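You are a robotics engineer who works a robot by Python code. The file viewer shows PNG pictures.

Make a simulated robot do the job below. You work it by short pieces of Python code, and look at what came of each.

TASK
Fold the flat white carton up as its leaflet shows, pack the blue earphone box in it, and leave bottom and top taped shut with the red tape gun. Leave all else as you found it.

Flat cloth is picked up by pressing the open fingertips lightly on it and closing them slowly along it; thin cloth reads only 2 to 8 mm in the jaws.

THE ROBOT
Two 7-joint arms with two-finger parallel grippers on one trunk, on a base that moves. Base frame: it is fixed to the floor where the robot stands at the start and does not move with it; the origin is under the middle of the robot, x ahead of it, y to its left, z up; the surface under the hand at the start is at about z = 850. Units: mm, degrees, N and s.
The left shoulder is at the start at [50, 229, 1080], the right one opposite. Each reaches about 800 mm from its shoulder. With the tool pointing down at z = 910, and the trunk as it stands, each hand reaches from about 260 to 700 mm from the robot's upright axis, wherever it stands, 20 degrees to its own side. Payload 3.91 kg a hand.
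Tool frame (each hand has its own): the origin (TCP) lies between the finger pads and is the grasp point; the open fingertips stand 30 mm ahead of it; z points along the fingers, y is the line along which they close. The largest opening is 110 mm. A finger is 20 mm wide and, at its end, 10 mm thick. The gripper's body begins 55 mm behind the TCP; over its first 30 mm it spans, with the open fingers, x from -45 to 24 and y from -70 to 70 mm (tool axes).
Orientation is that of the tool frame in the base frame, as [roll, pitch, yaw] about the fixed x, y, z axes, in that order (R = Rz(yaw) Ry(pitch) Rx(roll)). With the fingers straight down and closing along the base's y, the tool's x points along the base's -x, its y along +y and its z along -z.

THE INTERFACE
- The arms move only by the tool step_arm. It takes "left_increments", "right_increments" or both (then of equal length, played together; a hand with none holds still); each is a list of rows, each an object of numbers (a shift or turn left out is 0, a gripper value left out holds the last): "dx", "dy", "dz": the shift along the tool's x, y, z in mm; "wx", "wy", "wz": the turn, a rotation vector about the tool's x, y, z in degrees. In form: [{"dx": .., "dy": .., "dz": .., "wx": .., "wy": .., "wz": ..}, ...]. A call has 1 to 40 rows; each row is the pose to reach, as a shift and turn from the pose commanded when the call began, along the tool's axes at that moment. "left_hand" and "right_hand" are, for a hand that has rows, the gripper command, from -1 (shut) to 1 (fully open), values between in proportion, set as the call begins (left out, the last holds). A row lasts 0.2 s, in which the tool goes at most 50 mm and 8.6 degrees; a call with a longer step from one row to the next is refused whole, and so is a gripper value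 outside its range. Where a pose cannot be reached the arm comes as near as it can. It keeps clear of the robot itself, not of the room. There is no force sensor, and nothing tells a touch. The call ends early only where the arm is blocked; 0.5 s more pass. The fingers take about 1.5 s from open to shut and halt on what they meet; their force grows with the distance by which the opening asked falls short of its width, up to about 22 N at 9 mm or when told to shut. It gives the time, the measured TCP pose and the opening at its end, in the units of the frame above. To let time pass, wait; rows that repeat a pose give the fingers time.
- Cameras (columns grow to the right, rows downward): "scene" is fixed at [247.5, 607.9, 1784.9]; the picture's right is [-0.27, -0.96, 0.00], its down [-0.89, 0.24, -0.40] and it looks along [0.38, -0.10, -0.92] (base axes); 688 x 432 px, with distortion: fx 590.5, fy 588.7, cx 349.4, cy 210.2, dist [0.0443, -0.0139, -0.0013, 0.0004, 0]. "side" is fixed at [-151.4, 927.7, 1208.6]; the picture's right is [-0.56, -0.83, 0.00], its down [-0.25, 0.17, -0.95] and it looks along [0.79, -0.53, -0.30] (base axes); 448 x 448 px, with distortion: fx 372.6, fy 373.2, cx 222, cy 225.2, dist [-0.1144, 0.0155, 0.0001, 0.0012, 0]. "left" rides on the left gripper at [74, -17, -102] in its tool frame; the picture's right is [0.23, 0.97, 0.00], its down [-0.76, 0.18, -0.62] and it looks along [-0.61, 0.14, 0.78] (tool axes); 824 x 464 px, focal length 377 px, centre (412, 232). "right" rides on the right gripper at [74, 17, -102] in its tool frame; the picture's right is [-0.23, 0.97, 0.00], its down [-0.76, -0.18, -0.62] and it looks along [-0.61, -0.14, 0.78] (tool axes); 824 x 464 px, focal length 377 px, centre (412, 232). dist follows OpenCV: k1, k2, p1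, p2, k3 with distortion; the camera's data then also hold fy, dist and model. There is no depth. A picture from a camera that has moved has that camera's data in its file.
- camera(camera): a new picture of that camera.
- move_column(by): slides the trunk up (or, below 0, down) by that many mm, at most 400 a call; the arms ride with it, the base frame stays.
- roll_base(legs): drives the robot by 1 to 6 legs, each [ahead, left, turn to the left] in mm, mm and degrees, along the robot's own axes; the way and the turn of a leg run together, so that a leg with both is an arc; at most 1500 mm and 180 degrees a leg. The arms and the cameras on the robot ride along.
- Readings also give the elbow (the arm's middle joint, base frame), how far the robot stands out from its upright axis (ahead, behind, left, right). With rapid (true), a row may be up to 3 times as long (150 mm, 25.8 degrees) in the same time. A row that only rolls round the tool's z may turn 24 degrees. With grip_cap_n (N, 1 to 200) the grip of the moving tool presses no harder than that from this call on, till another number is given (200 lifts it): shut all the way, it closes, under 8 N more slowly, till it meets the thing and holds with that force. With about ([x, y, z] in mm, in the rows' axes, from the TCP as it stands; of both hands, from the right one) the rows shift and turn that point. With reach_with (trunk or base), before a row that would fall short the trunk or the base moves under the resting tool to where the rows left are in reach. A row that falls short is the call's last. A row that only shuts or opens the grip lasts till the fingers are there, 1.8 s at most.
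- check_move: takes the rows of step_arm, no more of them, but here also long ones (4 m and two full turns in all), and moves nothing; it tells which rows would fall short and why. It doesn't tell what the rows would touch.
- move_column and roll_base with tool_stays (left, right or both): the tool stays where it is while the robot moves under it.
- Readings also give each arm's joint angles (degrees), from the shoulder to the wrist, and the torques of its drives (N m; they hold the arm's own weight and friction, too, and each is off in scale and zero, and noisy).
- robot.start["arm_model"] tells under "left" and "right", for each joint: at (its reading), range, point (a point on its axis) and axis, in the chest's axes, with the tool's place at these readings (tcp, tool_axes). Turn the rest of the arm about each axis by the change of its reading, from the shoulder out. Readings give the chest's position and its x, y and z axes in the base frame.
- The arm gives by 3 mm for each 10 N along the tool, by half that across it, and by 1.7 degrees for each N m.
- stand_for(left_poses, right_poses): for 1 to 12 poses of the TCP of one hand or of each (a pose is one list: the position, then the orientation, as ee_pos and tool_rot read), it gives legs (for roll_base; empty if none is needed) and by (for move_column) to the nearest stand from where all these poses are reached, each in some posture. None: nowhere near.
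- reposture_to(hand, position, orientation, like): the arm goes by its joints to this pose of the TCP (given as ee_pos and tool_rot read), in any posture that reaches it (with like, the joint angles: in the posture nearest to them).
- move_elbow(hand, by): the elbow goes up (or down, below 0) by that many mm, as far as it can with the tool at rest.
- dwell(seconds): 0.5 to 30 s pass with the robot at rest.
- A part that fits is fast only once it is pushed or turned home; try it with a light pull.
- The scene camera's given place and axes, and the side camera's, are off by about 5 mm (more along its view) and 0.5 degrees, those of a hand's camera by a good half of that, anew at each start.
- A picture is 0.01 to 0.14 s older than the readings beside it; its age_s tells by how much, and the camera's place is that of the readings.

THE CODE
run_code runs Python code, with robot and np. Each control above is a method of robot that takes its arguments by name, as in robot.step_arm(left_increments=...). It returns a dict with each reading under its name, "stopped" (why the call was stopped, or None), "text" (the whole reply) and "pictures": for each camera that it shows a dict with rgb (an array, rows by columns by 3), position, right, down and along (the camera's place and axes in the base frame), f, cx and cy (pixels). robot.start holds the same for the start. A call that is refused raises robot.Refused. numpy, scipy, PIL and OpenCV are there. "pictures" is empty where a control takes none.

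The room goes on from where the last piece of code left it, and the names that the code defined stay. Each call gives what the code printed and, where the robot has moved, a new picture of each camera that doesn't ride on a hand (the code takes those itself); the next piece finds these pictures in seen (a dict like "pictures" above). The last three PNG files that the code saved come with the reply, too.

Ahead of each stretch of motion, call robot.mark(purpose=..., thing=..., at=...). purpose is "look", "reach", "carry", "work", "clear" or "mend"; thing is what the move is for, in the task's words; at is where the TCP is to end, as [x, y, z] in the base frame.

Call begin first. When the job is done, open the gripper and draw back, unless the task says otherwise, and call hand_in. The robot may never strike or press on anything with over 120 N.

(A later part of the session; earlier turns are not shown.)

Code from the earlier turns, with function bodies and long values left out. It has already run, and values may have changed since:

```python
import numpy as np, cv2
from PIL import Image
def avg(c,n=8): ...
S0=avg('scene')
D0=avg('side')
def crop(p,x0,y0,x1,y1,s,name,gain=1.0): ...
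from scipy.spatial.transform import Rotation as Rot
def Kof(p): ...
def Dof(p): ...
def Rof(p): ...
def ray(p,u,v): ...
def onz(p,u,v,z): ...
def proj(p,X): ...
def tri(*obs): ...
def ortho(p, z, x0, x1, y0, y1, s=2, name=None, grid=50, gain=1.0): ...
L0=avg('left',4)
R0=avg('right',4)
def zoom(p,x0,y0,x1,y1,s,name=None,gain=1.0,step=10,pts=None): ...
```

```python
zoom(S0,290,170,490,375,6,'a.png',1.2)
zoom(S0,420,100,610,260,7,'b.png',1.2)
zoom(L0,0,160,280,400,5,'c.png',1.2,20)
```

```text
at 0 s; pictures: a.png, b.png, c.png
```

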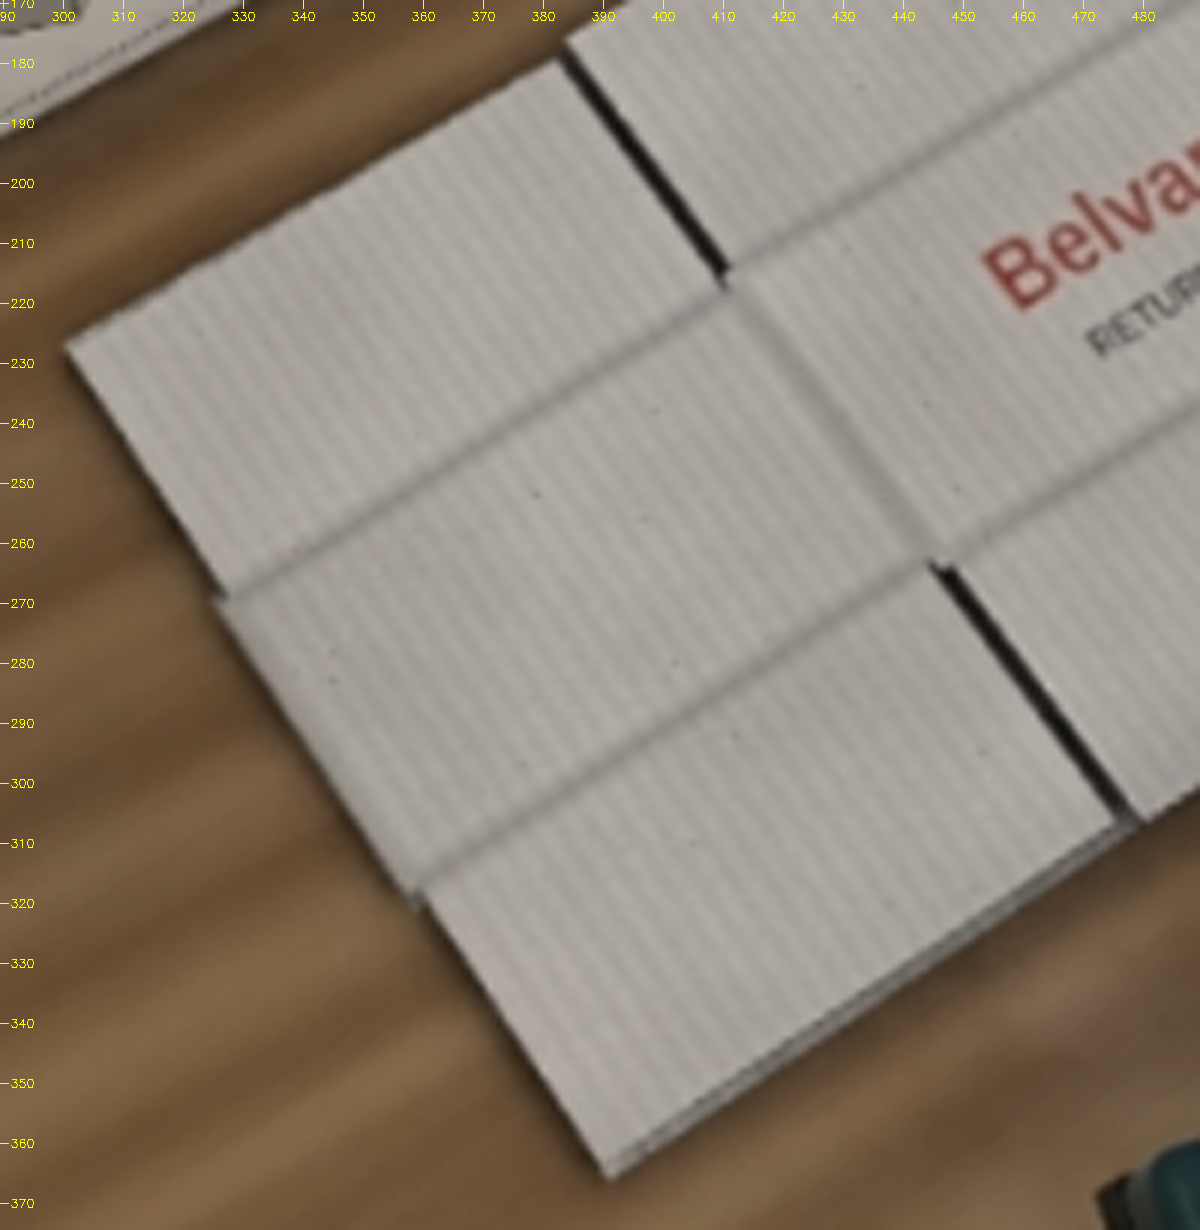

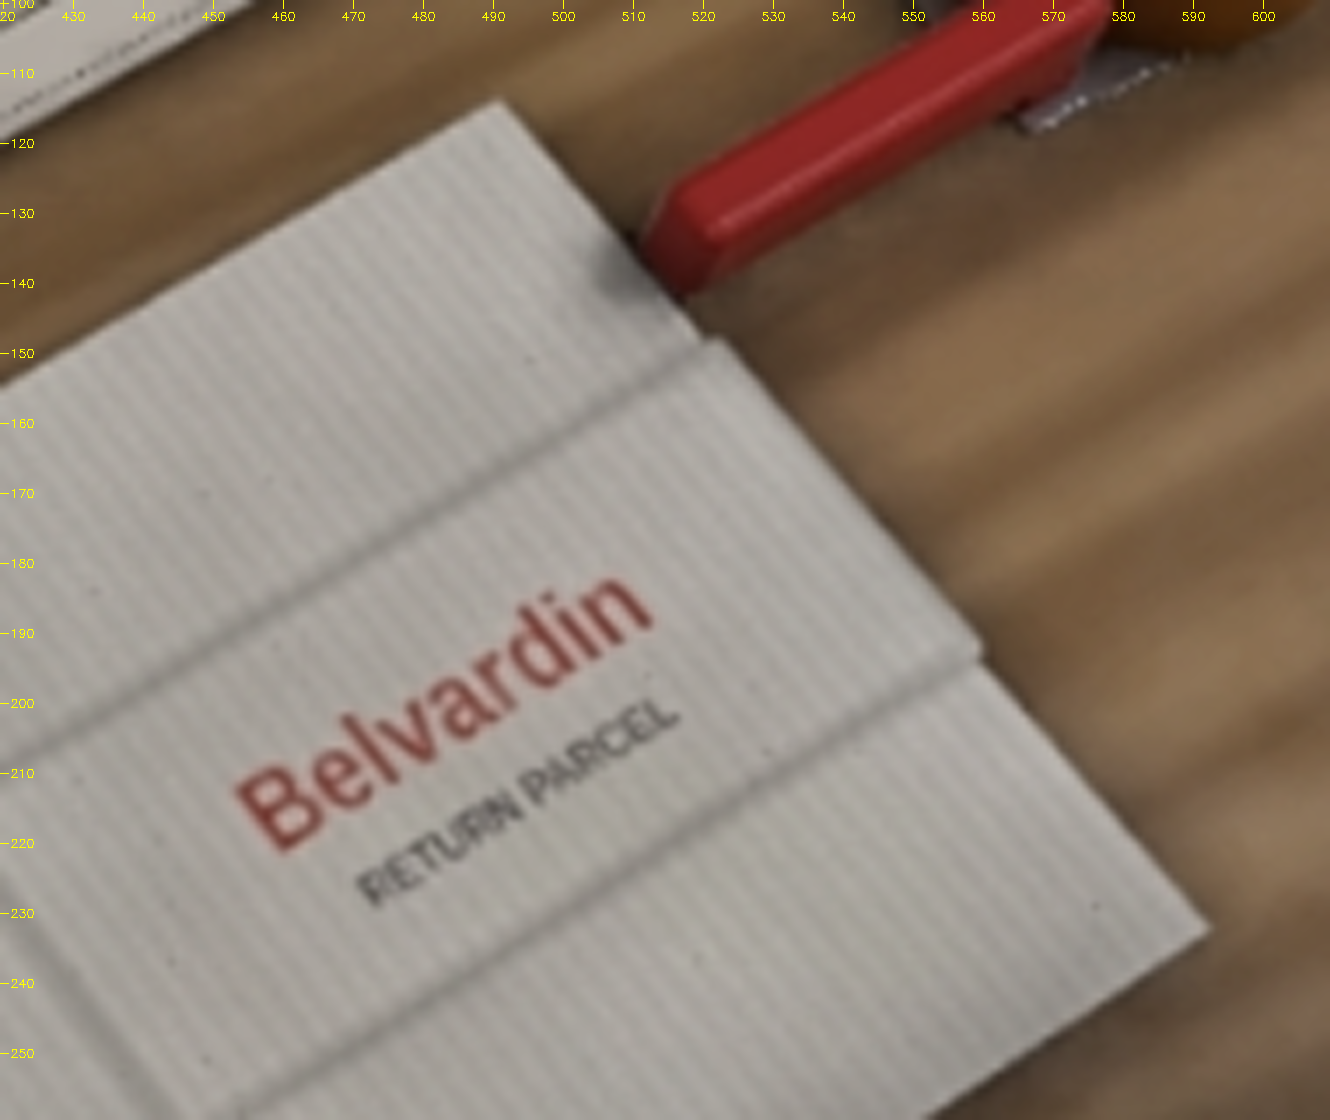

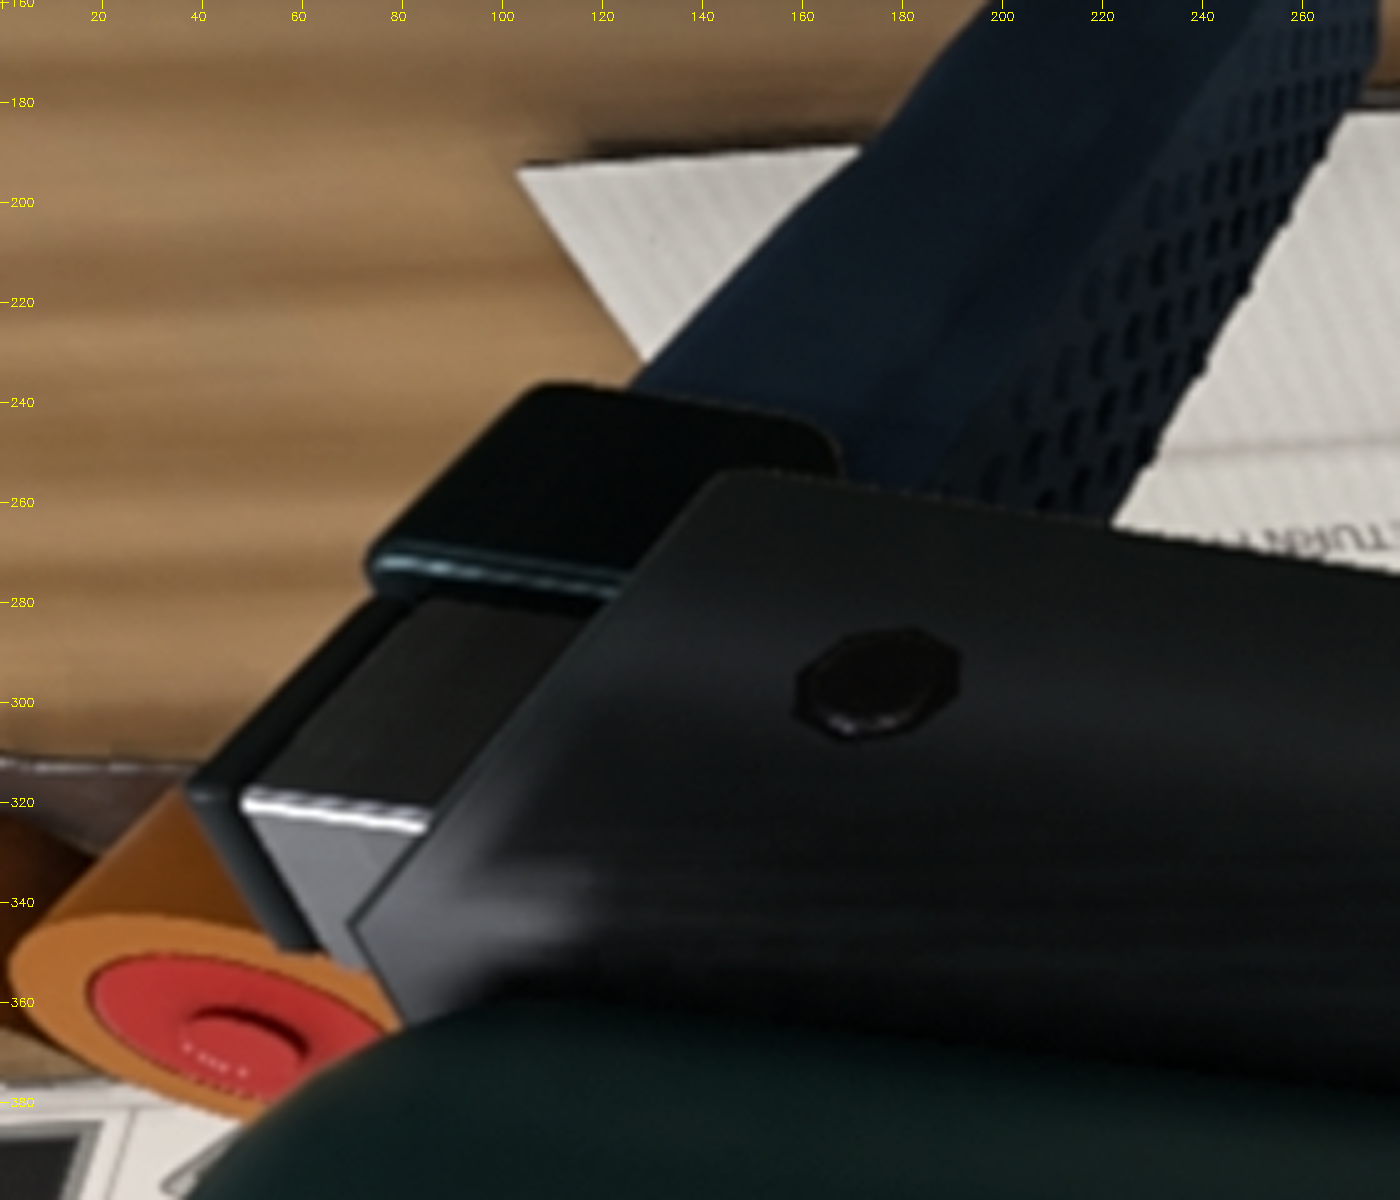

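```python
from scipy.optimize import least_squares
for p,c in ((S0,'scene'),(D0,'side'),(L0,'left'),(R0,'right')): p['cam']=c
CORR={c:np.zeros(6) for c in ('scene','side','left','right')}
def corr(p,c6=None):
    c6=CORR[p['cam']] if c6 is None else c6
    R=Rof(p); U,_,Vt=np.linalg.svd(R); R=U@Vt
    R2=Rot.from_rotvec(np.radians(c6[:3])).as_matrix()@R
    q=dict(p); q['right'],q['down'],q['along']=R2; q['position']=np.array(p['position'],float)+R.T@c6[3:]; return q
OBS=[]
def ob(p,**k):
    for n,uv in k.items(): OBS.append((n,p,np.array(uv,float)))
ob(S0,FL=(300.3,227.3),fsS=(382.2,179.5),fsL=(384.2,176.2),fiL=(411.2,214.5),niS=(444.2,262.8),niL=(448.7,263.8),nsS=(475.3,306.2),nsL=(480.5,306.2),NL=(390,363.8),NLb=(391.2,365.8),Af=(324.7,269.5),FR=(490.8,113.6),Cf=(522.4,147.8),Cn=(560.4,192.1),NR=(592.6,232.2),sp1=(576.2,228.8),sp2=(519.2,236.4))
ob(R0,NR=(506.3,78.5),Cn=(533.5,156.5),Cf=(562.3,225.8),sp1=(534.3,85.5),sp2=(647,74),fsL=(805.8,191.8),fsS=(812.8,186.3),fiL=(811,126.3),niL=(820,20))
ob(L0,NL=(499,168.2),NLb=(498.4,162.6),nsS=(334.8,181.7),nsL=(328.6,178.6),niL=(344,242.8),niS=(349.5,245.5),Af=(492.4,291.1),NR=(102.7,193.9),sp1=(129.9,207.3))
ob(D0,FL=(162.1,261.2),FR=(255.4,220.4),NR=(336.9,238.2),NL=(255.2,295.2),NLb=(256.5,297.8),nsS=(294.8,266),nsL=(298.1,265.6),niL=(266.8,256.6),fiL=(232.5,246.9),fsL=(208.1,239.3))
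# leaflet corners
ob(S0,lfTL=(190+24/5-.5,224/5-.5),lfBL=(190+403/5-.5,1014/5-.5),lfBR=(190+1386/5-.5,466/5-.5))
ob(D0,lfTL=(85+48/5.5-.5,125+123/5.5-.5),lfBL=(85+287/5.5-.5,125+728/5.5-.5),lfBR=(85+847/5.5-.5,125+520/5.5-.5))
KNOWN={}
def BA(verbose=True):
    names=sorted({n for n,_,_ in OBS}); cams=list(CORR)
    X0=[]
    for n in names:
        o=[(corr(p),*uv) for m,p,uv in OBS if m==n]
        X0.append(KNOWN[n][0] if n in KNOWN else tri(*o)[0])
    x0=np.concatenate([np.concatenate([CORR[c] for c in cams]),np.ravel(X0)])
    sig={'scene':[.4]*3+[4,4,7],'side':[.4]*3+[4,4,7],'left':[.25]*3+[2,2,3],'right':[.25]*3+[2,2,3]}
    pics={}
    for n,p,uv in OBS: pics.setdefault(id(p),(p,[],[])); pics[id(p)][1].append(names.index(n)); pics[id(p)][2].append(uv)
    def res(x):
        X=x[24:].reshape(-1,3); r=[]
        for p,ix,uv in pics.values():
            i=cams.index(p['cam']); r.append(((proj(corr(p,x[6*i:6*i+6]),X[ix])-np.array(uv))/0.6).ravel())
        for i,c in enumerate(cams): r.append(x[6*i:6*i+6]/sig[c])
        for n,(K,s) in KNOWN.items():
            if n in names: r.append((X[names.index(n)]-K)/s)
        return np.concatenate(r)
    s=least_squares(res,x0,loss='soft_l1',f_scale=2)
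    for i,c in enumerate(cams): CORR[c]=s.x[6*i:6*i+6]
    X=dict(zip(names,s.x[24:].reshape(-1,3)))
    if verbose:
        for c in cams: print(c,CORR[c].round(2))
        print('rms',np.sqrt(np.mean(s.fun**2)))
        for n,p,uv in OBS:
            e=proj(corr(p),X[n])[0]-uv
            if np.linalg.norm(e)>1.3: print(' res',n,p['cam'],e.round(1))
    return X
X=BA()
d=X['NR']-X['NLb']; d2=X['FR']-X['fsL'];d3=X['NR']-X['nsL']
print([np.degrees(np.arctan2(v[0],-v[1])) for v in (d,d2,d3)], np.degrees(np.arctan2(*(X['FR']-X['NR'])[[1,0]])),np.degrees(np.arctan2(*(X['FL']-X['NL'])[[1,0]])))
PHI=17.0
def Tm():
    c,s=np.cos(np.radians(PHI)),np.sin(np.radians(PHI)); return np.array([[c,-s,0],[s,c,0],[0,0,1.]])
def toT(v): return np.array(v,float)@Tm()
def toB(v): return np.array(v,float)@Tm().T
for n,v in X.items(): print(n,v.round(1),toT(v).round(1))
```

```text
scene [ 0.83 -0.45 -0.03  1.54  4.72 -4.55]
side [ 0.24 -0.31  0.07  1.08  0.86 -2.45]
left [ 0.    0.12 -0.21 -0.54 -0.24 -1.89]
right [ 0.18 -0.1  -0.01  1.35  1.31  3.42]
rms 0.39009283713775256
[np.float64(17.090002387218185), np.float64(17.495481153398853), np.float64(17.188383851089977)] 17.03464265308603 17.257721353588366
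Af [520.7 565.4 853.1] [663.2 388.4 853.1]
Cf [642.8 171.3 861.6] [664.7 -24.2 861.6]
Cn [544.9 141.4 862.2] [562.5 -24.1 862.2]
FL [602.1 586.  856.5] [747.1 384.4 856.5]
FR [723.4 200.4 861.7] [750.3 -19.9 861.7]
NL [347.2 506.8 856.3] [480.2 383.2 856.3]
NLb [343.9 505.7 851.4] [476.8 383.1 851.4]
NR [462.4 120.4 862.9] [477.4 -20.  862.9]
fiL [572.9 399.8 861.9] [664.8 214.8 861.9]
fsL [653.  423.5 863.7] [748.3 214.  863.7]
fsS [648.  428.9 862.8] [745.  220.7 862.8]
lfBL [661.  625.5 856. ] [815.  404.9 856. ]
lfBR [780.6 224.8 855.9] [812.3 -13.2 855.9]
lfTL [ 804.5  668.5 1114.7] [ 964.8  404.1 1114.7]
niL [473.4 368.3 862.8] [560.4 213.8 862.8]
niS [477.2 374.6 861.2] [565.8 218.7 861.2]
nsL [393.4 343.4 862.1] [476.6 213.4 862.1]
nsS [396.2 350.1 861.2] [481.2 219.  861.2]
sp1 [474.1 144.  863.3] [495.4  -0.9 863.3]
sp2 [486.6 240.  862.6] [535.5  87.2 862.6]
at 0 s; pictures: none, as the robot has not moved
```

```python
PHI=17.1
def orthoT(p,z,n0,n1,t0,t1,s=2,name=None,grid=50,gain=1.0):
    p=corr(p)
    ns=np.arange(n1,n0,-1/s); ts=np.arange(t1,t0,-1/s)
    Tt,N=np.meshgrid(ts,ns); pts=toB(np.stack([N.ravel(),Tt.ravel(),np.full(N.size,z)],1))
    Xc=(pts-p['position'])@Rof(p).T
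    uv=proj(p,pts); uv[(Xc[:,2]<10)|(np.hypot(Xc[:,0],Xc[:,1])>1.4*Xc[:,2])]=-10
    uv=uv.reshape(N.shape+(2,)).astype(np.float32)
    im=cv2.remap(p['rgb'],uv[...,0],uv[...,1],cv2.INTER_CUBIC)
    im=np.clip(im.astype(float)*gain,0,255).astype(np.uint8).copy()
    if grid:
        ov=im.copy()
        for x in range(int(np.ceil(n0/grid))*grid,int(n1),grid):
            r=int((n1-x)*s); cv2.line(ov,(0,r),(im.shape[1],r),(0,255,255),1)
            for I in (im,ov): cv2.putText(I,str(x),(2,r-2),0,0.45,(255,255,0),1)
        for y in range(int(np.ceil(t0/grid))*grid,int(t1),grid):
            c=int((t1-y)*s); cv2.line(ov,(c,0),(c,im.shape[0]),(0,255,255),1)
            for I in (im,ov): cv2.putText(I,str(y),(c+2,12),0,0.45,(255,255,0),1)
        im=cv2.addWeighted(im,0.72,ov,0.28,0)
    if name: Image.fromarray(im).save(name)
    return im
def triT(*obs):
    Xb,e=tri(*[(corr(p),u,v) for p,u,v in obs]); return toT(Xb).round(1),e
def onzT(p,u,v,z): return toT(onz(corr(p),u,v,z)).round(1)
def projT(p,X): return proj(corr(p),toB(X))
print('hub',triT((S0,490+735/7-.5,20+322/7-.5),(D0,85+1160/5.5-.5,125+402/5.5-.5),(L0,48,368)))
print('handle end top',triT((S0,490+205/7-.5,20+775/7-.5),(D0,85+1045/5.5-.5,125+492/5.5-.5)))
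print('handle front top',triT((S0,490+595/7-.5,20+540/7-.5),(D0,85+1155/5.5-.5,125+448/5.5-.5)))
zoom(D0,262,185,337,235,16,'a.png',1.5,5)
orthoT(S0,902,640,840,-340,20,4,'b.png',20,1.5)
orthoT(S0,851,640,840,-340,20,4,'c.png',20,1.5)
```

```text
hub (array([ 712.5, -210.9,  907. ]), [0.6, 0.9, 0.3])
handle end top (array([684.5, -23.1, 894.6]), [1.4, 1.4])
handle front top (array([ 684.1, -149. ,  894.3]), [2.5, 2.5])
at 0 s; pictures: a.png, b.png, c.png
```

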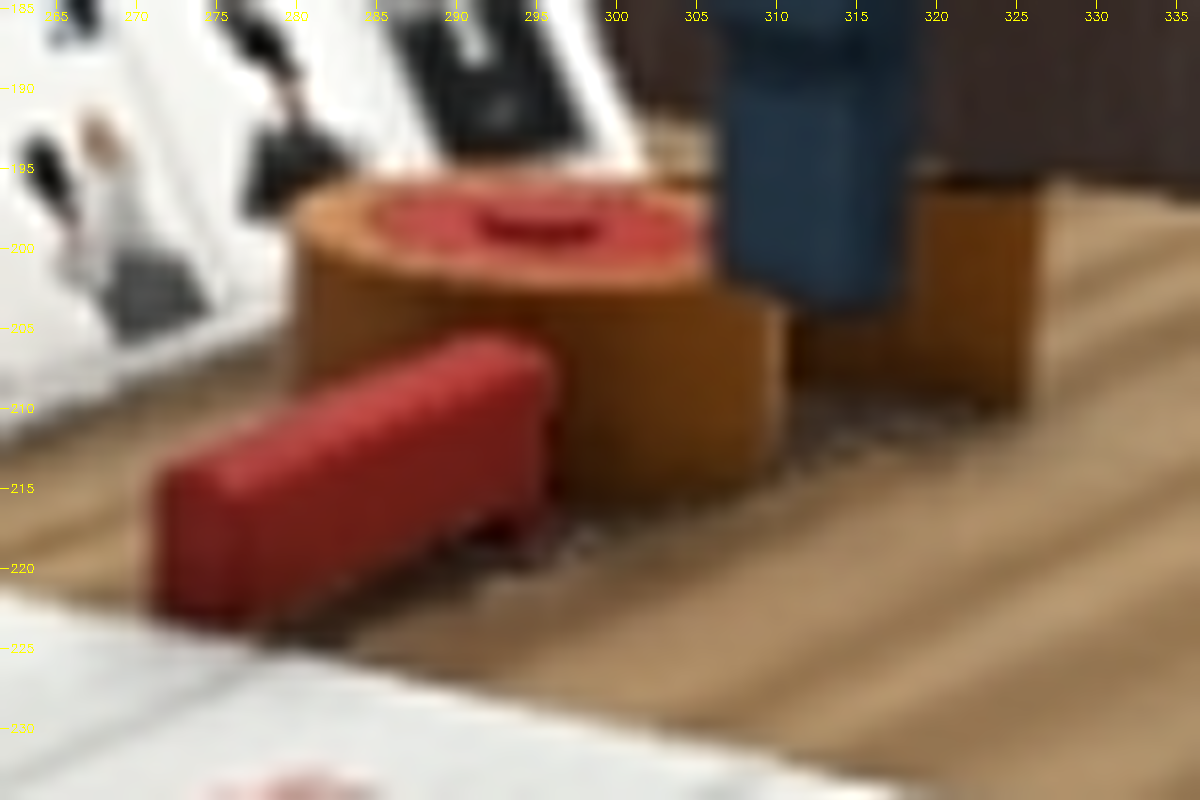

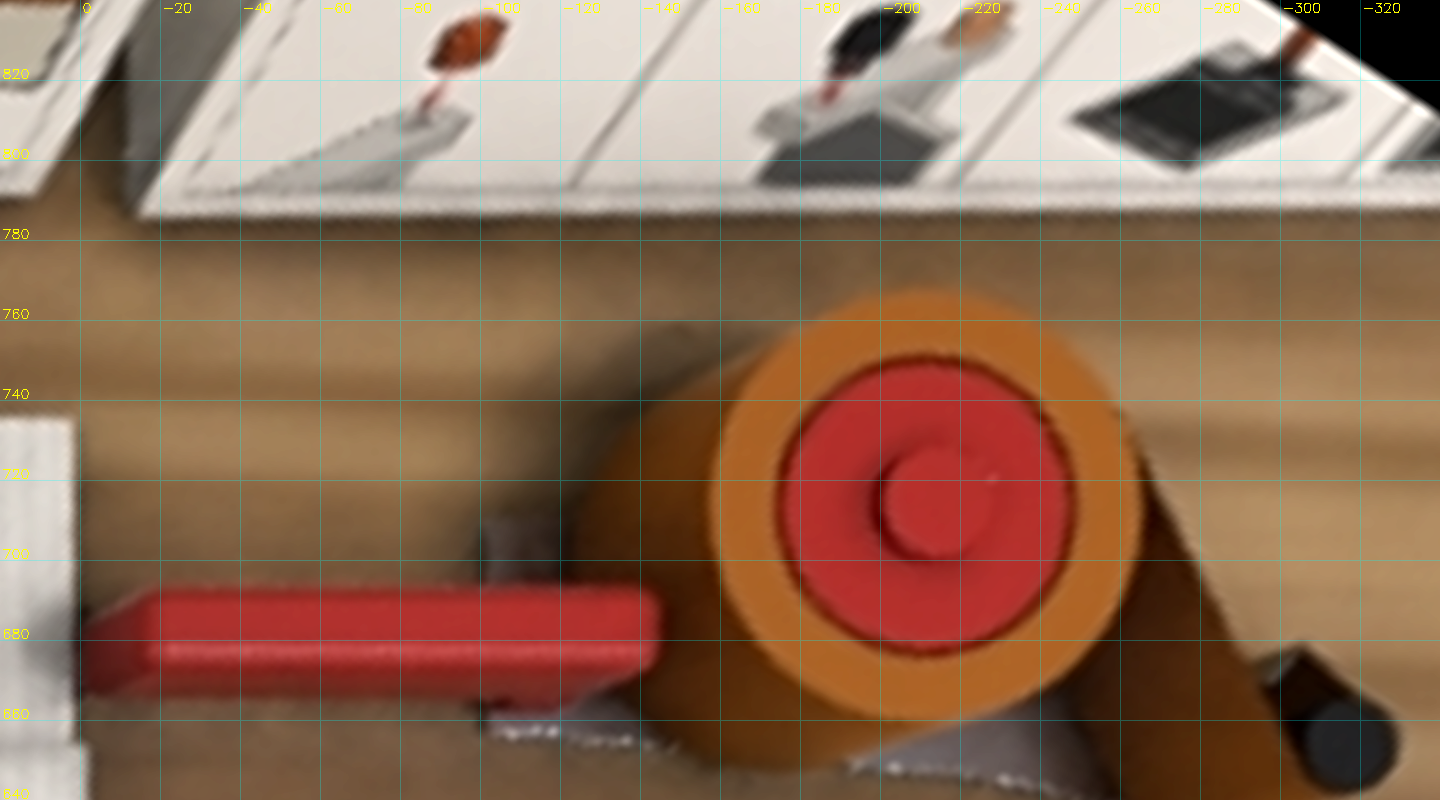

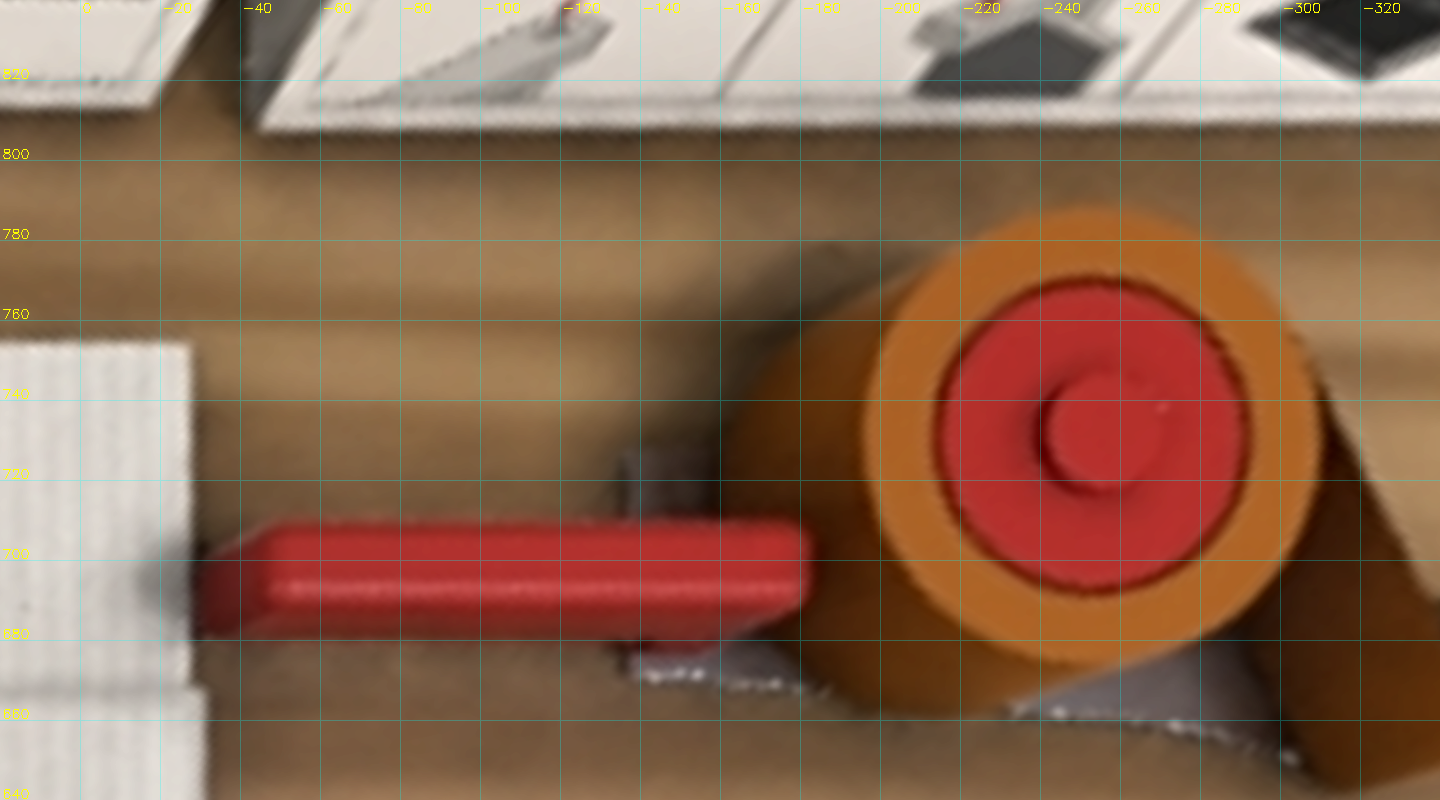

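```python
AM=robot.start['arm_model']
def rv(a,ang): return Rot.from_rotvec(np.array(a)/np.linalg.norm(a)*np.radians(ang)).as_matrix()
def _rod(a,th):
    K=np.array([[0,-a[2],a[1]],[a[2],0,-a[0]],[-a[1],a[0],0]]); return np.eye(3)+np.sin(th)*K+(1-np.cos(th))*K@K
MOD={}
for h in ('left','right'):
    m=AM[h]; ax=np.array(m['axis'],float); ax/=np.linalg.norm(ax,axis=1)[:,None]
    R0_=np.array(m['tool_axes'],float).T; U,_,Vt=np.linalg.svd(R0_)
    MOD[h]=dict(at=np.array(m['at']),rng=np.array(m['range']),pt=np.array(m['point'],float),ax=ax,tcp=np.array(m['tcp'],float),R=U@Vt)
def fk(h,q):
    m=MOD[h]; R=np.eye(3); p=np.zeros(3); pts=[];axs=[]
    for i in range(7):
        a=R@m['ax'][i]; o=R@m['pt'][i]+p; pts.append(o);axs.append(a)
        Ri=_rod(a,np.radians(q[i]-m['at'][i])); R=Ri@R; p=Ri@(p-o)+o
    return R@m['tcp']+p,R@m['R'],np.array(pts),np.array(axs)
def jac(h,q):
    p,R,pts,axs=fk(h,q); return np.vstack([np.cross(axs,p-pts).T,axs.T*200]),p,R
def ik(h,p,R,q0,it=60,center=0.0):
    m=MOD[h]; q=np.array(q0,float); lo,hi=m['rng'].T; mid=(lo+hi)/2; half=(hi-lo)/2
    for k in range(it):
        J,pc,Rc=jac(h,q); e=np.r_[p-pc,200*Rot.from_matrix(R@Rc.T).as_rotvec()]
        Ji=J.T@np.linalg.inv(J@J.T+100*np.eye(6)); dq=np.degrees(Ji@e)
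        if center and k<it-8:
            z=(q-mid)/half; dq+=(np.eye(7)-np.linalg.pinv(J)@J)@(-center*z**5*20)
        s=np.abs(dq).max()
        if s>15: dq*=15/s
        q=np.clip(q+dq,lo,hi)
        if not center and np.linalg.norm(e)<0.05: break
    J,pc,Rc=jac(h,q); e=np.r_[p-pc,200*Rot.from_matrix(R@Rc.T).as_rotvec()]
    return q,np.linalg.norm(e)
def margin(h,q):
    lo,hi=MOD[h]['rng'].T; return np.minimum(q-lo,hi-q)
def frame(z,x=None,y=None):
    z=np.array(z,float);z/=np.linalg.norm(z)
    if x is not None:
        x=np.array(x,float);x=x-z*(x@z);x/=np.linalg.norm(x);y=np.cross(z,x)
    else:
        y=np.array(y,float);y=y-z*(y@z);y/=np.linalg.norm(y);x=np.cross(y,z)
    return np.stack([x,y,z],1)
def interp(p0,R0,p1,R1,s): 
    return np.array(p0)+(np.array(p1)-np.array(p0))*s, Rot.from_rotvec(Rot.from_matrix(R1@R0.T).as_rotvec()*s).as_matrix()@R0
def simpath(h,q,keys,chest,show=True,center=1.0):
    # keys: (name,p,R) in table frame, robot facing the table, chest at `chest`
    chest=np.array(chest,float); out=[]
    for name,p,R in keys:
        p0,R0,_,_=fk(h,q); p1=np.array(p,float)-chest
        n=int(max(np.linalg.norm(p1-p0)/40,np.degrees(Rot.from_matrix(R@R0.T).magnitude())/10,1)); mm=999;em=0
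        for i in range(1,n+1):
            pi,Ri=interp(p0,R0,p1,R,i/n); q,e=ik(h,pi,Ri,q,it=16,center=center); mm=min(mm,margin(h,q).min());em=max(em,e)
        pts=fk(h,q)[2]+chest
        if show: print(f'{h[0]} {name:10s} q',q.round(0),'minmarg %.0f err %.0f'%(mm,em),'elbow',pts[3].round(0),'wrist',pts[5].round(0))
        out.append(q)
    return q
N_,T_,Z_=np.eye(3)
qL=MOD['left']['at'];qR=MOD['right']['at']
print('ear',triT((S0,177,207.5),(D0,73,256)),triT((S0,145.5,222),(D0,50,262)),triT((S0,179,278),(D0,79,277)),triT((S0,211,263),(D0,101.5,269)))
for sx in (1,-1):
  for yaw in (90,-90):
    print('cam up' if sx>0 else 'cam down',yaw)
    ch=(40,230,1180)
    Rz=rv(Z_,yaw)
    for h,q,s in (('left',qL,1),('right',qR,-1)):
        Rf=frame(N_,x=sx*Z_); Rd=rv(T_,90)@Rf
        k=[('edge',(613,400 if s>0 else -30,880),frame(-Z_-s*0.5*T_,x=s*T_*sx)),('flap',(490,260+s*120,940),Rf),('hang',(590,240+s*120,1130),Rd),('yaw',np.array([590,240,1130])+Rz@(s*120*T_),Rz@Rd)]
        simpath(h,q,k,ch)
```

```text
ear (array([876.3, 539.9, 885.6]), [0.3, 0.3]) (array([879.6, 594.3, 887.4]), [0.0, 0.0]) (array([766.1, 591. , 885.4]), [0.4, 0.4]) (array([761.9, 538.5, 885.9]), [0.9, 0.9])
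cam up 90
l edge       q [-66. 147.  40.  70. 155. -46. -85.] minmarg 0 err 144 elbow [ 340.  617. 1274.] wrist [ 608.  538. 1162.]
l flap       q [ -66.  147.   29.  130.  -20. -115.  -38.] minmarg 0 err 209 elbow [ 339.  620. 1272.] wrist [ 348.  423. 1045.]
l hang       q [ -65.  147.   73.   71.  114.  -91. -135.] minmarg 0 err 88 elbow [ 337.  612. 1290.] wrist [ 592.  455. 1321.]
l yaw        q [-61. 147.  79.  94. 118. -86. -17.] minmarg 0 err 118 elbow [ 328.  611. 1308.] wrist [ 497.  364. 1335.]
r edge       q [  63.   39.  -64.   60.  -86.   80. -172.] minmarg 0 err 295 elbow [ 319. -181. 1075.] wrist [ 611. -114. 1051.]
r flap       q [ -24.  -23.   -9.  118. -149.    9.  -64.] minmarg 0 err 42 elbow [ -9. 125. 913.] wrist [292. 114. 921.]
r hang       q [ 112.   19. -101.   66.  -70.   95.   46.] minmarg 0 err 157 elbow [ 370.  -82. 1286.] wrist [ 590.  120. 1320.]
r yaw        q [104. -20. -93.   2. -81.  98. -67.] minmarg 0 err 57 elbow [ 368.  124. 1246.] wrist [ 646.  215. 1313.]
cam up -90
l edge       q [-66. 147.  40.  70. 155. -46. -85.] minmarg 0 err 144 elbow [ 340.  617. 1274.] wrist [ 608.  538. 1162.]
l flap       q [ -66.  147.   29.  130.  -20. -115.  -38.] minmarg 0 err 209 elbow [ 339.  620. 1272.] wrist [ 348.  423. 1045.]
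l hang       q [ -65.  147.   73.   71.  114.  -91. -135.] minmarg 0 err 88 elbow [ 337.  612. 1290.] wrist [ 592.  455. 1321.]
l yaw        q [ -66.  147.   89.   35.  112. -102. -172.] minmarg 0 err 465 elbow [ 338.  611. 1290.] wrist [ 613.  621. 1411.]
r edge       q [  63.   39.  -64.   60.  -86.   80. -172.] minmarg 0 err 295 elbow [ 319. -181. 1075.] wrist [ 611. -114. 1051.]
r flap       q [ -24.  -23.   -9.  118. -149.    9.  -64.] minmarg 0 err 42 elbow [ -9. 125. 913.] wrist [292. 114. 921.]
r hang       q [ 112.   19. -101.   66.  -70.   95.   46.] minmarg 0 err 157 elbow [ 370.  -82. 1286.] wrist [ 590.  120. 1320.]
r yaw        q [ 128.    8. -113.   87.  -50.   79.  156.] minmarg 16 err 0 elbow [ 337.  -26. 1366.] wrist [ 470.  240. 1320.]
cam down 90
l edge       q [-66. 147.  39.  70. 155. -46.  95.] minmarg 0 err 144 elbow [ 340.  617. 1274.] wrist [ 607.  539. 1162.]
l flap       q [ -66.  147.   30.  130.  -20. -115.  141.] minmarg 0 err 210 elbow [ 340.  619. 1272.] wrist [ 347.  422. 1046.]
l hang       q [-64. 147.  72.  71. 115. -91.  45.] minmarg 0 err 89 elbow [ 336.  612. 1293.] wrist [ 591.  457. 1321.]
l yaw        q [-59. 147.  76.  94. 120. -84. 162.] minmarg 0 err 119 elbow [ 323.  612. 1317.] wrist [ 496.  366. 1337.]
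r edge       q [ 73.  41. -84.  59. -72.  72. -79.] minmarg 19 err 0 elbow [ 327. -187. 1110.] wrist [ 613. -115. 1050.]
r flap       q [  99.   -7. -147.  119. -164.  112.  -18.] minmarg 0 err 47 elbow [ 395.   49. 1214.] wrist [290. 181. 965.]
r hang       q [ 111.   19.  -99.   66.  -72.   96. -134.] minmarg 4 err 0 elbow [ 371.  -83. 1282.] wrist [ 590.  120. 1320.]
r yaw        q [ 103.  -16.  -85.    6.  -86.   97. -172.] minmarg 0 err 264 elbow [ 374.  107. 1246.] wrist [ 652.  205. 1310.]
cam down -90
l edge       q [-66. 147.  39.  70. 155. -46.  95.] minmarg 0 err 144 elbow [ 340.  617. 1274.] wrist [ 607.  539. 1162.]
l flap       q [ -66.  147.   30.  130.  -20. -115.  141.] minmarg 0 err 210 elbow [ 340.  619. 1272.] wrist [ 347.  422. 1046.]
l hang       q [-64. 147.  72.  71. 115. -91.  45.] minmarg 0 err 89 elbow [ 336.  612. 1293.] wrist [ 591.  457. 1321.]
l yaw        q [-66. 147.  72.  43. 117. -90. -49.] minmarg 0 err 337 elbow [ 339.  612. 1284.] wrist [ 632.  587. 1350.]
r edge       q [ 73.  41. -84.  59. -72.  72. -79.] minmarg 19 err 0 elbow [ 327. -187. 1110.] wrist [ 613. -115. 1050.]
r flap       q [  99.   -7. -147.  119. -164.  112.  -18.] minmarg 0 err 47 elbow [ 395.   49. 1214.] wrist [290. 181. 965.]
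r hang       q [ 111.   19.  -99.   66.  -72.   96. -134.] minmarg 4 err 0 elbow [ 371.  -83. 1282.] wrist [ 590.  120. 1320.]
r yaw        q [ 118.   11. -100.   87.  -62.   88.  -18.] minmarg 21 err 0 elbow [ 363.  -41. 1323.] wrist [ 470.  240. 1320.]
at 0 s; pictures: none, as the robot has not moved
```

```python
for h in ('left','right'):
    p,R,pts,axs=fk(h,np.zeros(7)); print(h,p.round(1),R.round(2).tolist()); print(pts.round(1).tolist()); print(axs.round(2).tolist())
```

```text
left [  50.2  229.  -799.9] [[-1.0, 0.0, -0.0], [0.0, 1.0, -0.0], [0.0, -0.0, -1.0]]
[[50.0, 164.6, 0.0], [50.0, 229.0, 0.0], [50.0, 229.0, -93.0], [70.1, 229.0, -310.0], [50.1, 229.0, -405.9], [50.2, 229.0, -609.9], [50.2, 229.0, -664.9]]
[[0.0, -1.0, 0.0], [1.0, 0.0, -0.0], [0.0, 0.0, 1.0], [-0.0, -1.0, 0.0], [0.0, 0.0, 1.0], [-0.0, -1.0, 0.0], [0.0, 0.0, 1.0]]
right [  49.9 -229.  -800. ] [[-1.0, 0.0, -0.0], [0.0, 1.0, -0.0], [0.0, -0.0, -1.0]]
[[50.0, -164.6, 0.0], [50.0, -229.0, 0.0], [50.0, -229.0, -93.0], [70.1, -229.0, -310.0], [50.0, -229.0, -406.1], [50.0, -229.0, -610.0], [50.0, -229.0, -665.0]]
[[0.0, -1.0, 0.0], [-1.0, 0.0, 0.0], [-0.0, 0.0, -1.0], [0.0, -1.0, -0.0], [-0.0, -0.0, -1.0], [-0.0, -1.0, 0.0], [-0.0, -0.0, -1.0]]
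at 0 s; pictures: none, as the robot has not moved
```

```python
RT0=np.diag([-1.,1,-1]); LO,HI=MOD['left']['rng'].T
def Ry(a): return _rod(np.array([0,1.,0]),a)
_q4=np.radians(np.linspace(7.6,170,400)); _d=np.array([np.linalg.norm(np.array([20,0,-310])+Ry(-a)@np.array([-20,0,-300])) for a in _q4])
PSI=np.radians(np.arange(0,360,5))
def allik(h,p,R):
    # chest frame; returns (K,7) solutions within limits, and elbows
    s=1 if h=='left' else -1; S=np.array([50,229*s,0.]); W=p-190*R[:,2]; v=W-S; d=np.linalg.norm(v)
    if d>_d[0] or d<_d[-1]: return np.zeros((0,7)),np.zeros((0,3))
    q4=np.interp(-d,-_d,_q4); w0=np.array([20,0,-310])+Ry(-q4)@np.array([-20,0,-300])
    Ra=Rot.align_vectors([v],[w0])[0]
    Ru=Rot.from_rotvec(np.outer(PSI,v/d))*Ra
    e=Ru.as_euler('YXZ',degrees=True); E=Ru.apply([20,0,-310])+S
    Rw=(Ru*Rot.from_matrix(Ry(-q4))).inv()*Rot.from_matrix(R@RT0.T)
    w=Rw.as_euler('ZYZ',degrees=True)
    wrap=lambda a:(a+180)%360-180
    Q=[];EE=[]
    for e_ in (e,np.c_[e[:,0]+180,180-e[:,1],e[:,2]+180]):
        for w_ in (w,np.c_[w[:,0]+180,-w[:,1],w[:,2]+180]):
            q=wrap(np.c_[-e_[:,0],s*e_[:,1],s*e_[:,2],np.full(len(e),np.degrees(q4)),s*w_[:,0],-w_[:,1],s*w_[:,2]])
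            ok=((q>=LO)&(q<=HI)).all(1); Q.append(q[ok]);EE.append(E[ok])
    return np.vstack(Q),np.vstack(EE)
import warnings; warnings.filterwarnings('ignore')
def dp(h,q0,keys,show=True,zmin=930,p0=None):
    # keys: (name,p,R,chest) table frame with robot facing the table
    path=[];
    if q0 is not None: pp,Rp,_,_=fk(h,q0)
    else: pp=None
    for name,p,R,ch in keys:
        p1=np.array(p,float)-ch
        n=1 if pp is None else int(max(np.linalg.norm(p1-pp)/35,np.degrees(Rot.from_matrix(R@Rp.T).magnitude())/8,1))
        for i in range(1,n+1):
            pi,Ri=(p1,R) if pp is None else interp(pp,Rp,p1,R,i/n); path.append((name,pi,Ri,np.array(ch,float),i==n))
        pp,Rp=p1,R
    Qp=None if q0 is None else np.array([q0]); C=np.zeros(1); back=[];sols=[]; s=1 if h=='left' else -1
    for name,p,R,ch,last in path:
        Q,E=allik(h,p,R)
        ok=(E[:,2]+ch[2]>zmin)|(E[:,0]+ch[0]<340); ok&=(s*E[:,1]>170)|(E[:,0]>220); Q=Q[ok];E=E[ok]
        if len(Q)==0:
            if show: print(h,'NO SOLUTION on way to',name,(p+ch).round(0),'wrist dist %.0f'%np.linalg.norm(p-190*R[:,2]-[50,229*s,0]))
            return None
        mg=np.minimum(Q-LO,HI-Q); node=(np.clip(20-mg,0,None)**2).sum(1)*0.3+0.02*np.clip(E[:,2]+100,0,None)
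        if Qp is None: C=node; b=np.zeros(len(Q),int)
        else:
            D=((Q[:,None]-Qp[None])**2).sum(2)*0.2+C[None]; b=D.argmin(1); C=D.min(1)+node
        back.append(b);sols.append((Q,E));Qp=Q
    i=C.argmin(); seq=[]
    for k in range(len(path)-1,-1,-1): seq.append((sols[k][0][i],sols[k][1][i])); i=back[k][i]
    seq=seq[::-1]; mm=999;js=0;qp=q0 if q0 is not None else seq[0][0];res={}
    for (name,p,R,ch,last),(q,E) in zip(path,seq):
        mm=min(mm,margin(h,q).min()); js=max(js,np.abs(q-qp).max());qp=q
        if last:
            if show: print(f'{h[0]} {name:8s} q',q.round(0).astype(int),'marg %.0f jump %.0f'%(mm,js),'elb',(E+ch).round(0).astype(int),'wr',(p-190*R[:,2]+ch).round(0).astype(int))
            res[name]=q;mm=999;js=0
    if show: print('  cost %.0f'%C.min())
    res['cost']=C.min(); return res
for sx in (1,-1):
  for yaw in (90,-90):
    print('cam up' if sx>0 else 'cam down',yaw)
    ch=np.array((60,230,1130));ch2=np.array((60,230,1230))
    Rz=rv(Z_,yaw)
    for h,q,s in (('left',qL,1),('right',qR,-1)):
        Rf=frame(N_,x=sx*Z_); Rd=rv(T_,90)@Rf
        k=[('edge',(613,400 if s>0 else -30,880),frame(-Z_-s*0.5*T_+0.3*N_,y=N_*s*sx*-1*-1) ,ch),('flap',(490,260+s*120,940),Rf,ch),('hang',(570,240+s*120,1130),Rd,ch2),('yaw',np.array([570,240,1130])+Rz@(s*120*T_),Rz@Rd,ch2)]
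        dp(h,q,k)
```

```text
cam up 90
l edge     q [ 57  42 -57  89  76 -70 -49] marg 2 jump 40 elb [ 319  653 1007] wr [ 564  482 1044]
l flap     q [ 49  48 -94 133 -44 -88 -84] marg 11 jump 9 elb [276 677 983] wr [300 380 940]
l hang     q [ 100   29  -88   84   98  -98 -124] marg 6 jump 17 elb [ 386  594 1278] wr [ 570  360 1320]
l yaw      q [ 99  18 -84 102 101 -97  -5] marg 18 jump 11 elb [ 407  535 1281] wr [ 450  240 1320]
  cost 2948
right NO SOLUTION on way to yaw [ 679.  229. 1130.] wrist dist 620
cam up -90
left NO SOLUTION on way to yaw [ 679.  251. 1130.] wrist dist 613
r edge     q [ 85  55 -98  85 106 -52 -64] marg 1 jump 177 elb [ 301 -243 1110] wr [ 564 -112 1044]
r flap     q [  55   34 -100  128  -41  -98  -86] marg 15 jump 12 elb [ 327 -158  974] wr [300 140 940]
r hang     q [  99   26  -86   83   97  -98 -123] marg 11 jump 16 elb [ 393 -119 1274] wr [ 570  120 1320]
r yaw      q [ 98  14 -83  99  99 -98  -4] marg 17 jump 11 elb [ 412  -55 1276] wr [ 450  240 1320]
  cost 16195
cam down 90
l edge     q [ 57  42 -57  89  76 -70 131] marg 1 jump 53 elb [ 319  653 1007] wr [ 564  482 1044]
l flap     q [ 49  48 -94 133 -44 -88  96] marg 11 jump 9 elb [276 677 983] wr [300 380 940]
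l hang     q [100  29 -88  84  98 -98  56] marg 6 jump 17 elb [ 386  594 1278] wr [ 570  360 1320]
l yaw      q [ 137    8 -126  102  136  -62  157] marg 15 jump 10 elb [ 331  485 1447] wr [ 450  240 1320]
  cost 3587
right NO SOLUTION on way to yaw [ 679.  229. 1130.] wrist dist 620
cam down -90
left NO SOLUTION on way to yaw [ 679.  251. 1130.] wrist dist 613
r edge     q [ 101   52 -122   85  -59   42  -69] marg 14 jump 11 elb [ 313 -233 1157] wr [ 564 -112 1044]
r flap     q [  60   33 -105  128  -38 -101   98] marg 2 jump 191 elb [ 341 -153  991] wr [300 140 940]
r hang     q [ 99  26 -86  83  97 -98  57] marg 11 jump 16 elb [ 393 -119 1274] wr [ 570  120 1320]
r yaw      q [ 135    5 -123   99  135  -64  159] marg 13 jump 11 elb [ 338  -12 1440] wr [ 450  240 1320]
  cost 15303
at 0 s; pictures: none, as the robot has not moved
```

```python
def gunR(u,al):
    u=np.array(u,float); a=-(np.cos(np.radians(al))*u+np.sin(np.radians(al))*Z_); c=np.cross(-Z_,u); b=np.cross(c,a); return np.stack([a,b,c],1)
def grasp_in_gun(tilt,sx=1,a0=-203,c0=-8):
    t=np.radians(tilt); z=np.array([np.sin(t),0,np.cos(t)]); x=sx*np.array([np.cos(t),0,-np.sin(t)])
    return np.array([a0,-31,c0]),frame(z,x=x)
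def tapekeys(ctr,u,ztop,tilt,ch,sx=1):
    gp,gR=grasp_in_gun(tilt,sx); K=[]
    for nm,du,dz,al in (('K0',-154,-45,100),('K2',-134,0,100),('K3',-122,12,95),('K4',122,12,50),('K6',134,-45,35),('K7',134,-45,65)):
        G=gunR(u,al); o=np.array([ctr[0],ctr[1],ztop+dz])+du*np.array(u); K.append((nm,o+G@gp,G@gR,np.array(ch,float)))
    return K
def udir(deg): return np.array([-np.cos(np.radians(deg)),np.sin(np.radians(deg)),0])   # 0: toward the robot, 90: to the left
import itertools,time
t0=time.time()
for h,ang,tilt in (('right',0,38),('right',25,38),('right',45,38),('right',90,38),('left',90,38),('left',65,38)):
    best=[]
    for dn,dt,cz in itertools.product((480,540),(-200,-100,0,100,200),(1130,1250)):
        r=dp(h,None,tapekeys((580,0),udir(ang),1038,tilt,(580-dn,-dt,cz)),show=False)
        if r: best.append((round(r['cost']),dn,dt,cz,r['K0'].round(0).astype(int).tolist(),r['K6'].round(0).astype(int).tolist()))
    best.sort(); print(h,ang,tilt,len(best)); [print('   ',b) for b in best[:3]]
    if time.time()-t0>100: break
```

```text
right 0 38 0
right 25 38 2
    (1058, 480, 0, 1130, [97, 7, -31, 22, 81, -90, -44], [132, -9, -80, 138, 59, -97, 62])
    (2009, 480, 0, 1250, [78, 14, -34, 42, 84, -83, -42], [110, -22, -103, 139, 35, -110, 70])
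right 45 38 6
    (622, 540, 0, 1130, [92, 22, -46, 46, 87, -78, -20], [127, -20, -92, 104, 57, -96, 54])
    (639, 540, -100, 1130, [95, 27, -46, 34, 91, -83, -33], [126, -4, -91, 126, 56, -100, 58])
    (677, 480, -100, 1130, [88, 42, -48, 63, 98, -81, -18], [140, -10, -88, 129, 70, -97, 70])
right 90 38 4
    (702, 540, -200, 1130, [120, 77, -92, 98, 87, -64, 28], [121, -21, -113, 67, 67, -101, 50])
    (873, 540, -200, 1250, [129, 83, -122, 106, 79, -44, 34], [105, -22, -117, 68, 56, -102, 60])
    (884, 480, -200, 1130, [98, 86, -65, 109, 87, -71, 30], [132, -22, -114, 79, 80, -101, 60])
left 90 38 8
    (530, 540, 200, 1130, [116, 8, -88, 90, 63, -94, 74], [45, 44, 24, 82, 76, -93, 24])
    (620, 540, 200, 1250, [96, 9, -87, 98, 44, -97, 79], [29, 35, 32, 83, 74, -88, 11])
    (627, 540, 100, 1130, [117, -11, -90, 69, 64, -92, 73], [40, 36, 20, 100, 70, -91, 37])
left 65 38 4
    (1128, 540, 200, 1250, [109, -8, -112, 59, 67, -87, 87], [135, 124, -127, 126, 72, -36, 61])
    (1360, 540, 200, 1130, [114, -10, -97, 48, 62, -95, 71], [5, 50, 46, 125, 70, -81, 61])
    (1615, 480, 200, 1130, [124, -4, -105, 68, 76, -97, 85], [98, 125, -78, 131, 99, -37, 61])
at 0 s; pictures: none, as the robot has not moved
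```

```python
print('edge',onzT(L0,412,69,849),onzT(L0,800,39,849),onzT(L0,20,95,849),onzT(R0,65,233,849))
ST={}; CMD={}
def meas(h,r=None):
    r=r or ST['r']; return toT(r[h+'_ee_pos']), Tm().T@Rot.from_euler('xyz',r[h+'_tool_rot'],degrees=True).as_matrix()
def sync(*hs):
    for h in hs or ('left','right'): CMD[h]=meas(h)
def qof(h): return np.array(ST['r'][h+'_joint angles'])
def chest(): return toT(ST['r']['chest position'])
def report(r):
    ST['r']=r
    if r.get('stopped'): print('STOPPED:',r['stopped'])
    for h in ('left','right'):
        p,R=meas(h); s=''
        if h in CMD: s='dev %s %.1f deg'%((p-CMD[h][0]).round(1),np.degrees(Rot.from_matrix(R@CMD[h][1].T).magnitude()))
        print(h[0],p.round(1),'z',R[:,2].round(2),'gap',r[h+'_finger_gap'],s,'\n   q',np.round(r[h+'_joint angles']).astype(int).tolist(),'tq',r[h+'_joint torques'],'elb',toT(r[h+'_elbow']).round(0))
    print('chest',chest().round(1),'base',r['robot x, y, heading'],'t',r['clock'])
ST['r']=robot.start; sync()
def rows_of(h,poses,ref=None):
    p0,R0_=ref or CMD[h]; out=[]
    for p,R in poses:
        d=R0_.T@(p-p0); w=np.degrees(Rot.from_matrix(R0_.T@R).as_rotvec())
        out.append(dict(zip(('dx','dy','dz','wx','wy','wz'),[round(float(v),3) for v in np.r_[d,w]])))
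    return out
def dense(start,wps,blend,m=40):
    P=[start]+[(np.array(p,float),R) for p,R in wps]; out=[]
    n=len(P)-1; bl=[0]+([blend]*(n-1) if np.isscalar(blend) else list(blend))+[0]
    for k in range(n*m+1):
        s=k/m; j=int(round(s)); b=bl[j]
        if b>0 and abs(s-j)<b:
            u=(s-j+b)/(2*b); A=interp(*P[j],*P[j-1],b*(1-u)); B=interp(*P[j],*P[j+1],b*u); out.append(interp(*A,*B,u))
        else:
            i=min(int(s),n-1); out.append(interp(*P[i],*P[i+1],s-i))
    return out
def plan(L=None,R=None,v=40,w=7.5,blend=0.4,ease=True,m=40):
    D={h:dense(CMD[h],wp,blend,m) for h,wp in (('left',L),('right',R)) if wp}
    dt=None
    for h,d in D.items():
        ps=np.array([p for p,_ in d]); Rs=Rot.from_matrix(np.array([r for _,r in d]))
        c=np.maximum(np.linalg.norm(np.diff(ps,axis=0),axis=1)/v,np.degrees((Rs[1:]*Rs[:-1].inv()).magnitude())/w)
        dt=c if dt is None else np.maximum(dt,c)
    tau=np.r_[0,np.cumsum(dt+1e-9)]; Tt=tau[-1]
    n=max(int(np.ceil(Tt+(1.4 if ease and Tt>1 else 0))),1); wts=np.ones(n)
    if ease and n>=3: wts[0]=0.5; wts[-1]=0.35; wts[-2]=min(wts[-2],0.8)
    ts=np.cumsum(wts)/wts.sum()*Tt; out={}
    for h,d in D.items():
        o=[]
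        for t in ts:
            k=min(np.searchsorted(tau,t,side='right')-1,len(d)-2); o.append(interp(*d[k],*d[k+1],min(1,(t-tau[k])/(tau[k+1]-tau[k]))))
        out[h]=o
    return out
def check(pl):
    n=len(next(iter(pl.values()))); ix=np.unique(np.linspace(0,n-1,min(n,40)).round().astype(int))
    r=robot.check_move(**{h+'_increments':rows_of(h,[o[i] for i in ix]) for h,o in pl.items()}); print('check (%d rows):'%n,r['text'][:900]); return r
def gcmd(mm): return float(np.clip(mm/55-1,-1,1))
def run(pl,gl=None,gr=None,quiet=False,**kw):
    n=len(next(iter(pl.values())))
    for i in range(0,n,40):
        a={h+'_increments':rows_of(h,o[i:i+40]) for h,o in pl.items()}
        if gl is not None: a['left_hand']=gcmd(gl)
        if gr is not None: a['right_hand']=gcmd(gr)
        r=robot.step_arm(**a,**kw); ST['r']=r
        for h,o in pl.items(): CMD[h]=o[min(i+40,n)-1]
        if r.get('stopped'):
            print(r['text'][:700]); report(r); raise RuntimeError('stopped')
    if not quiet: report(r)
    return r
def pic(c,n=1):
    p=avg(c,n); p['cam']=c; return p
def mark(purpose,thing,at): robot.mark(purpose=purpose,thing=thing,at=[round(float(v),1) for v in toB(at)])
def drive(n0,t0,hd=None,**kw):
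    x,y,a=ST['r']['robot x, y, heading']; hd=PHI if hd is None else hd
    d=toB([n0,t0,0])-np.array([x,y,0]); turn=hd-a; b=rv(Z_,-(a+turn/2))@d
    if abs(turn)>0.5: b*=np.radians(turn/2)/np.sin(np.radians(turn/2))
    r=robot.roll_base(legs=[[round(float(b[0]),1),round(float(b[1]),1),round(float(turn),2)]],**kw); ST['r']=r; return r
mark('reach','white carton',[474,245,1104])
r=drive(70,190); print(r['text'][:300]); sync(); report(r)
```

```text
edge [383.2 302.7 849. ] [382.8 621.  849. ] [379.9 -47.7 849. ] [ 384.2 -548.1  849. ]
clock: 2.4
left_ee_pos: [153.9, 659.6, 1084.9]
left_tool_rot: [180.0, 0.1, -163.4]
left_finger_gap: 109.7
left_joint angles: [33.7, 116.5, -7.3, 121.2, 124.4, -101.3, 25.1]
left_joint torques: [2.48, 8.12, 4.43, -1.99, -0.08, 0.03, 0.03]
left_elbow: [-137.6, 688.7, 1203.3]
right_ee_pos: [399.8, 367.
l [ 341.   585.2 1084.9] z [ 0. -0. -1.] gap 109.7 dev [0. 0. 0.] 0.0 deg 
   q [34, 116, -7, 121, 124, -101, 25] tq [2.48, 8.12, 4.43, -1.99, -0.08, 0.03, 0.03] elb [  71.  699. 1203.]
r [ 490.   233.2 1104.5] z [-0. -0. -1.] gap 109.9 dev [0. 0. 0.] 0.0 deg 
   q [107, 2, -71, 77, -77, 112, -100] tq [12.28, 1.24, 6.01, -1.48, -0.12, 0.01, 0.2] elb [ 418.  -34. 1175.]
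chest [  75.9  190.9 1079.5] base [15.8, 206.9, 16.6] t 2.4
at 2 s; pictures: scene, side
```

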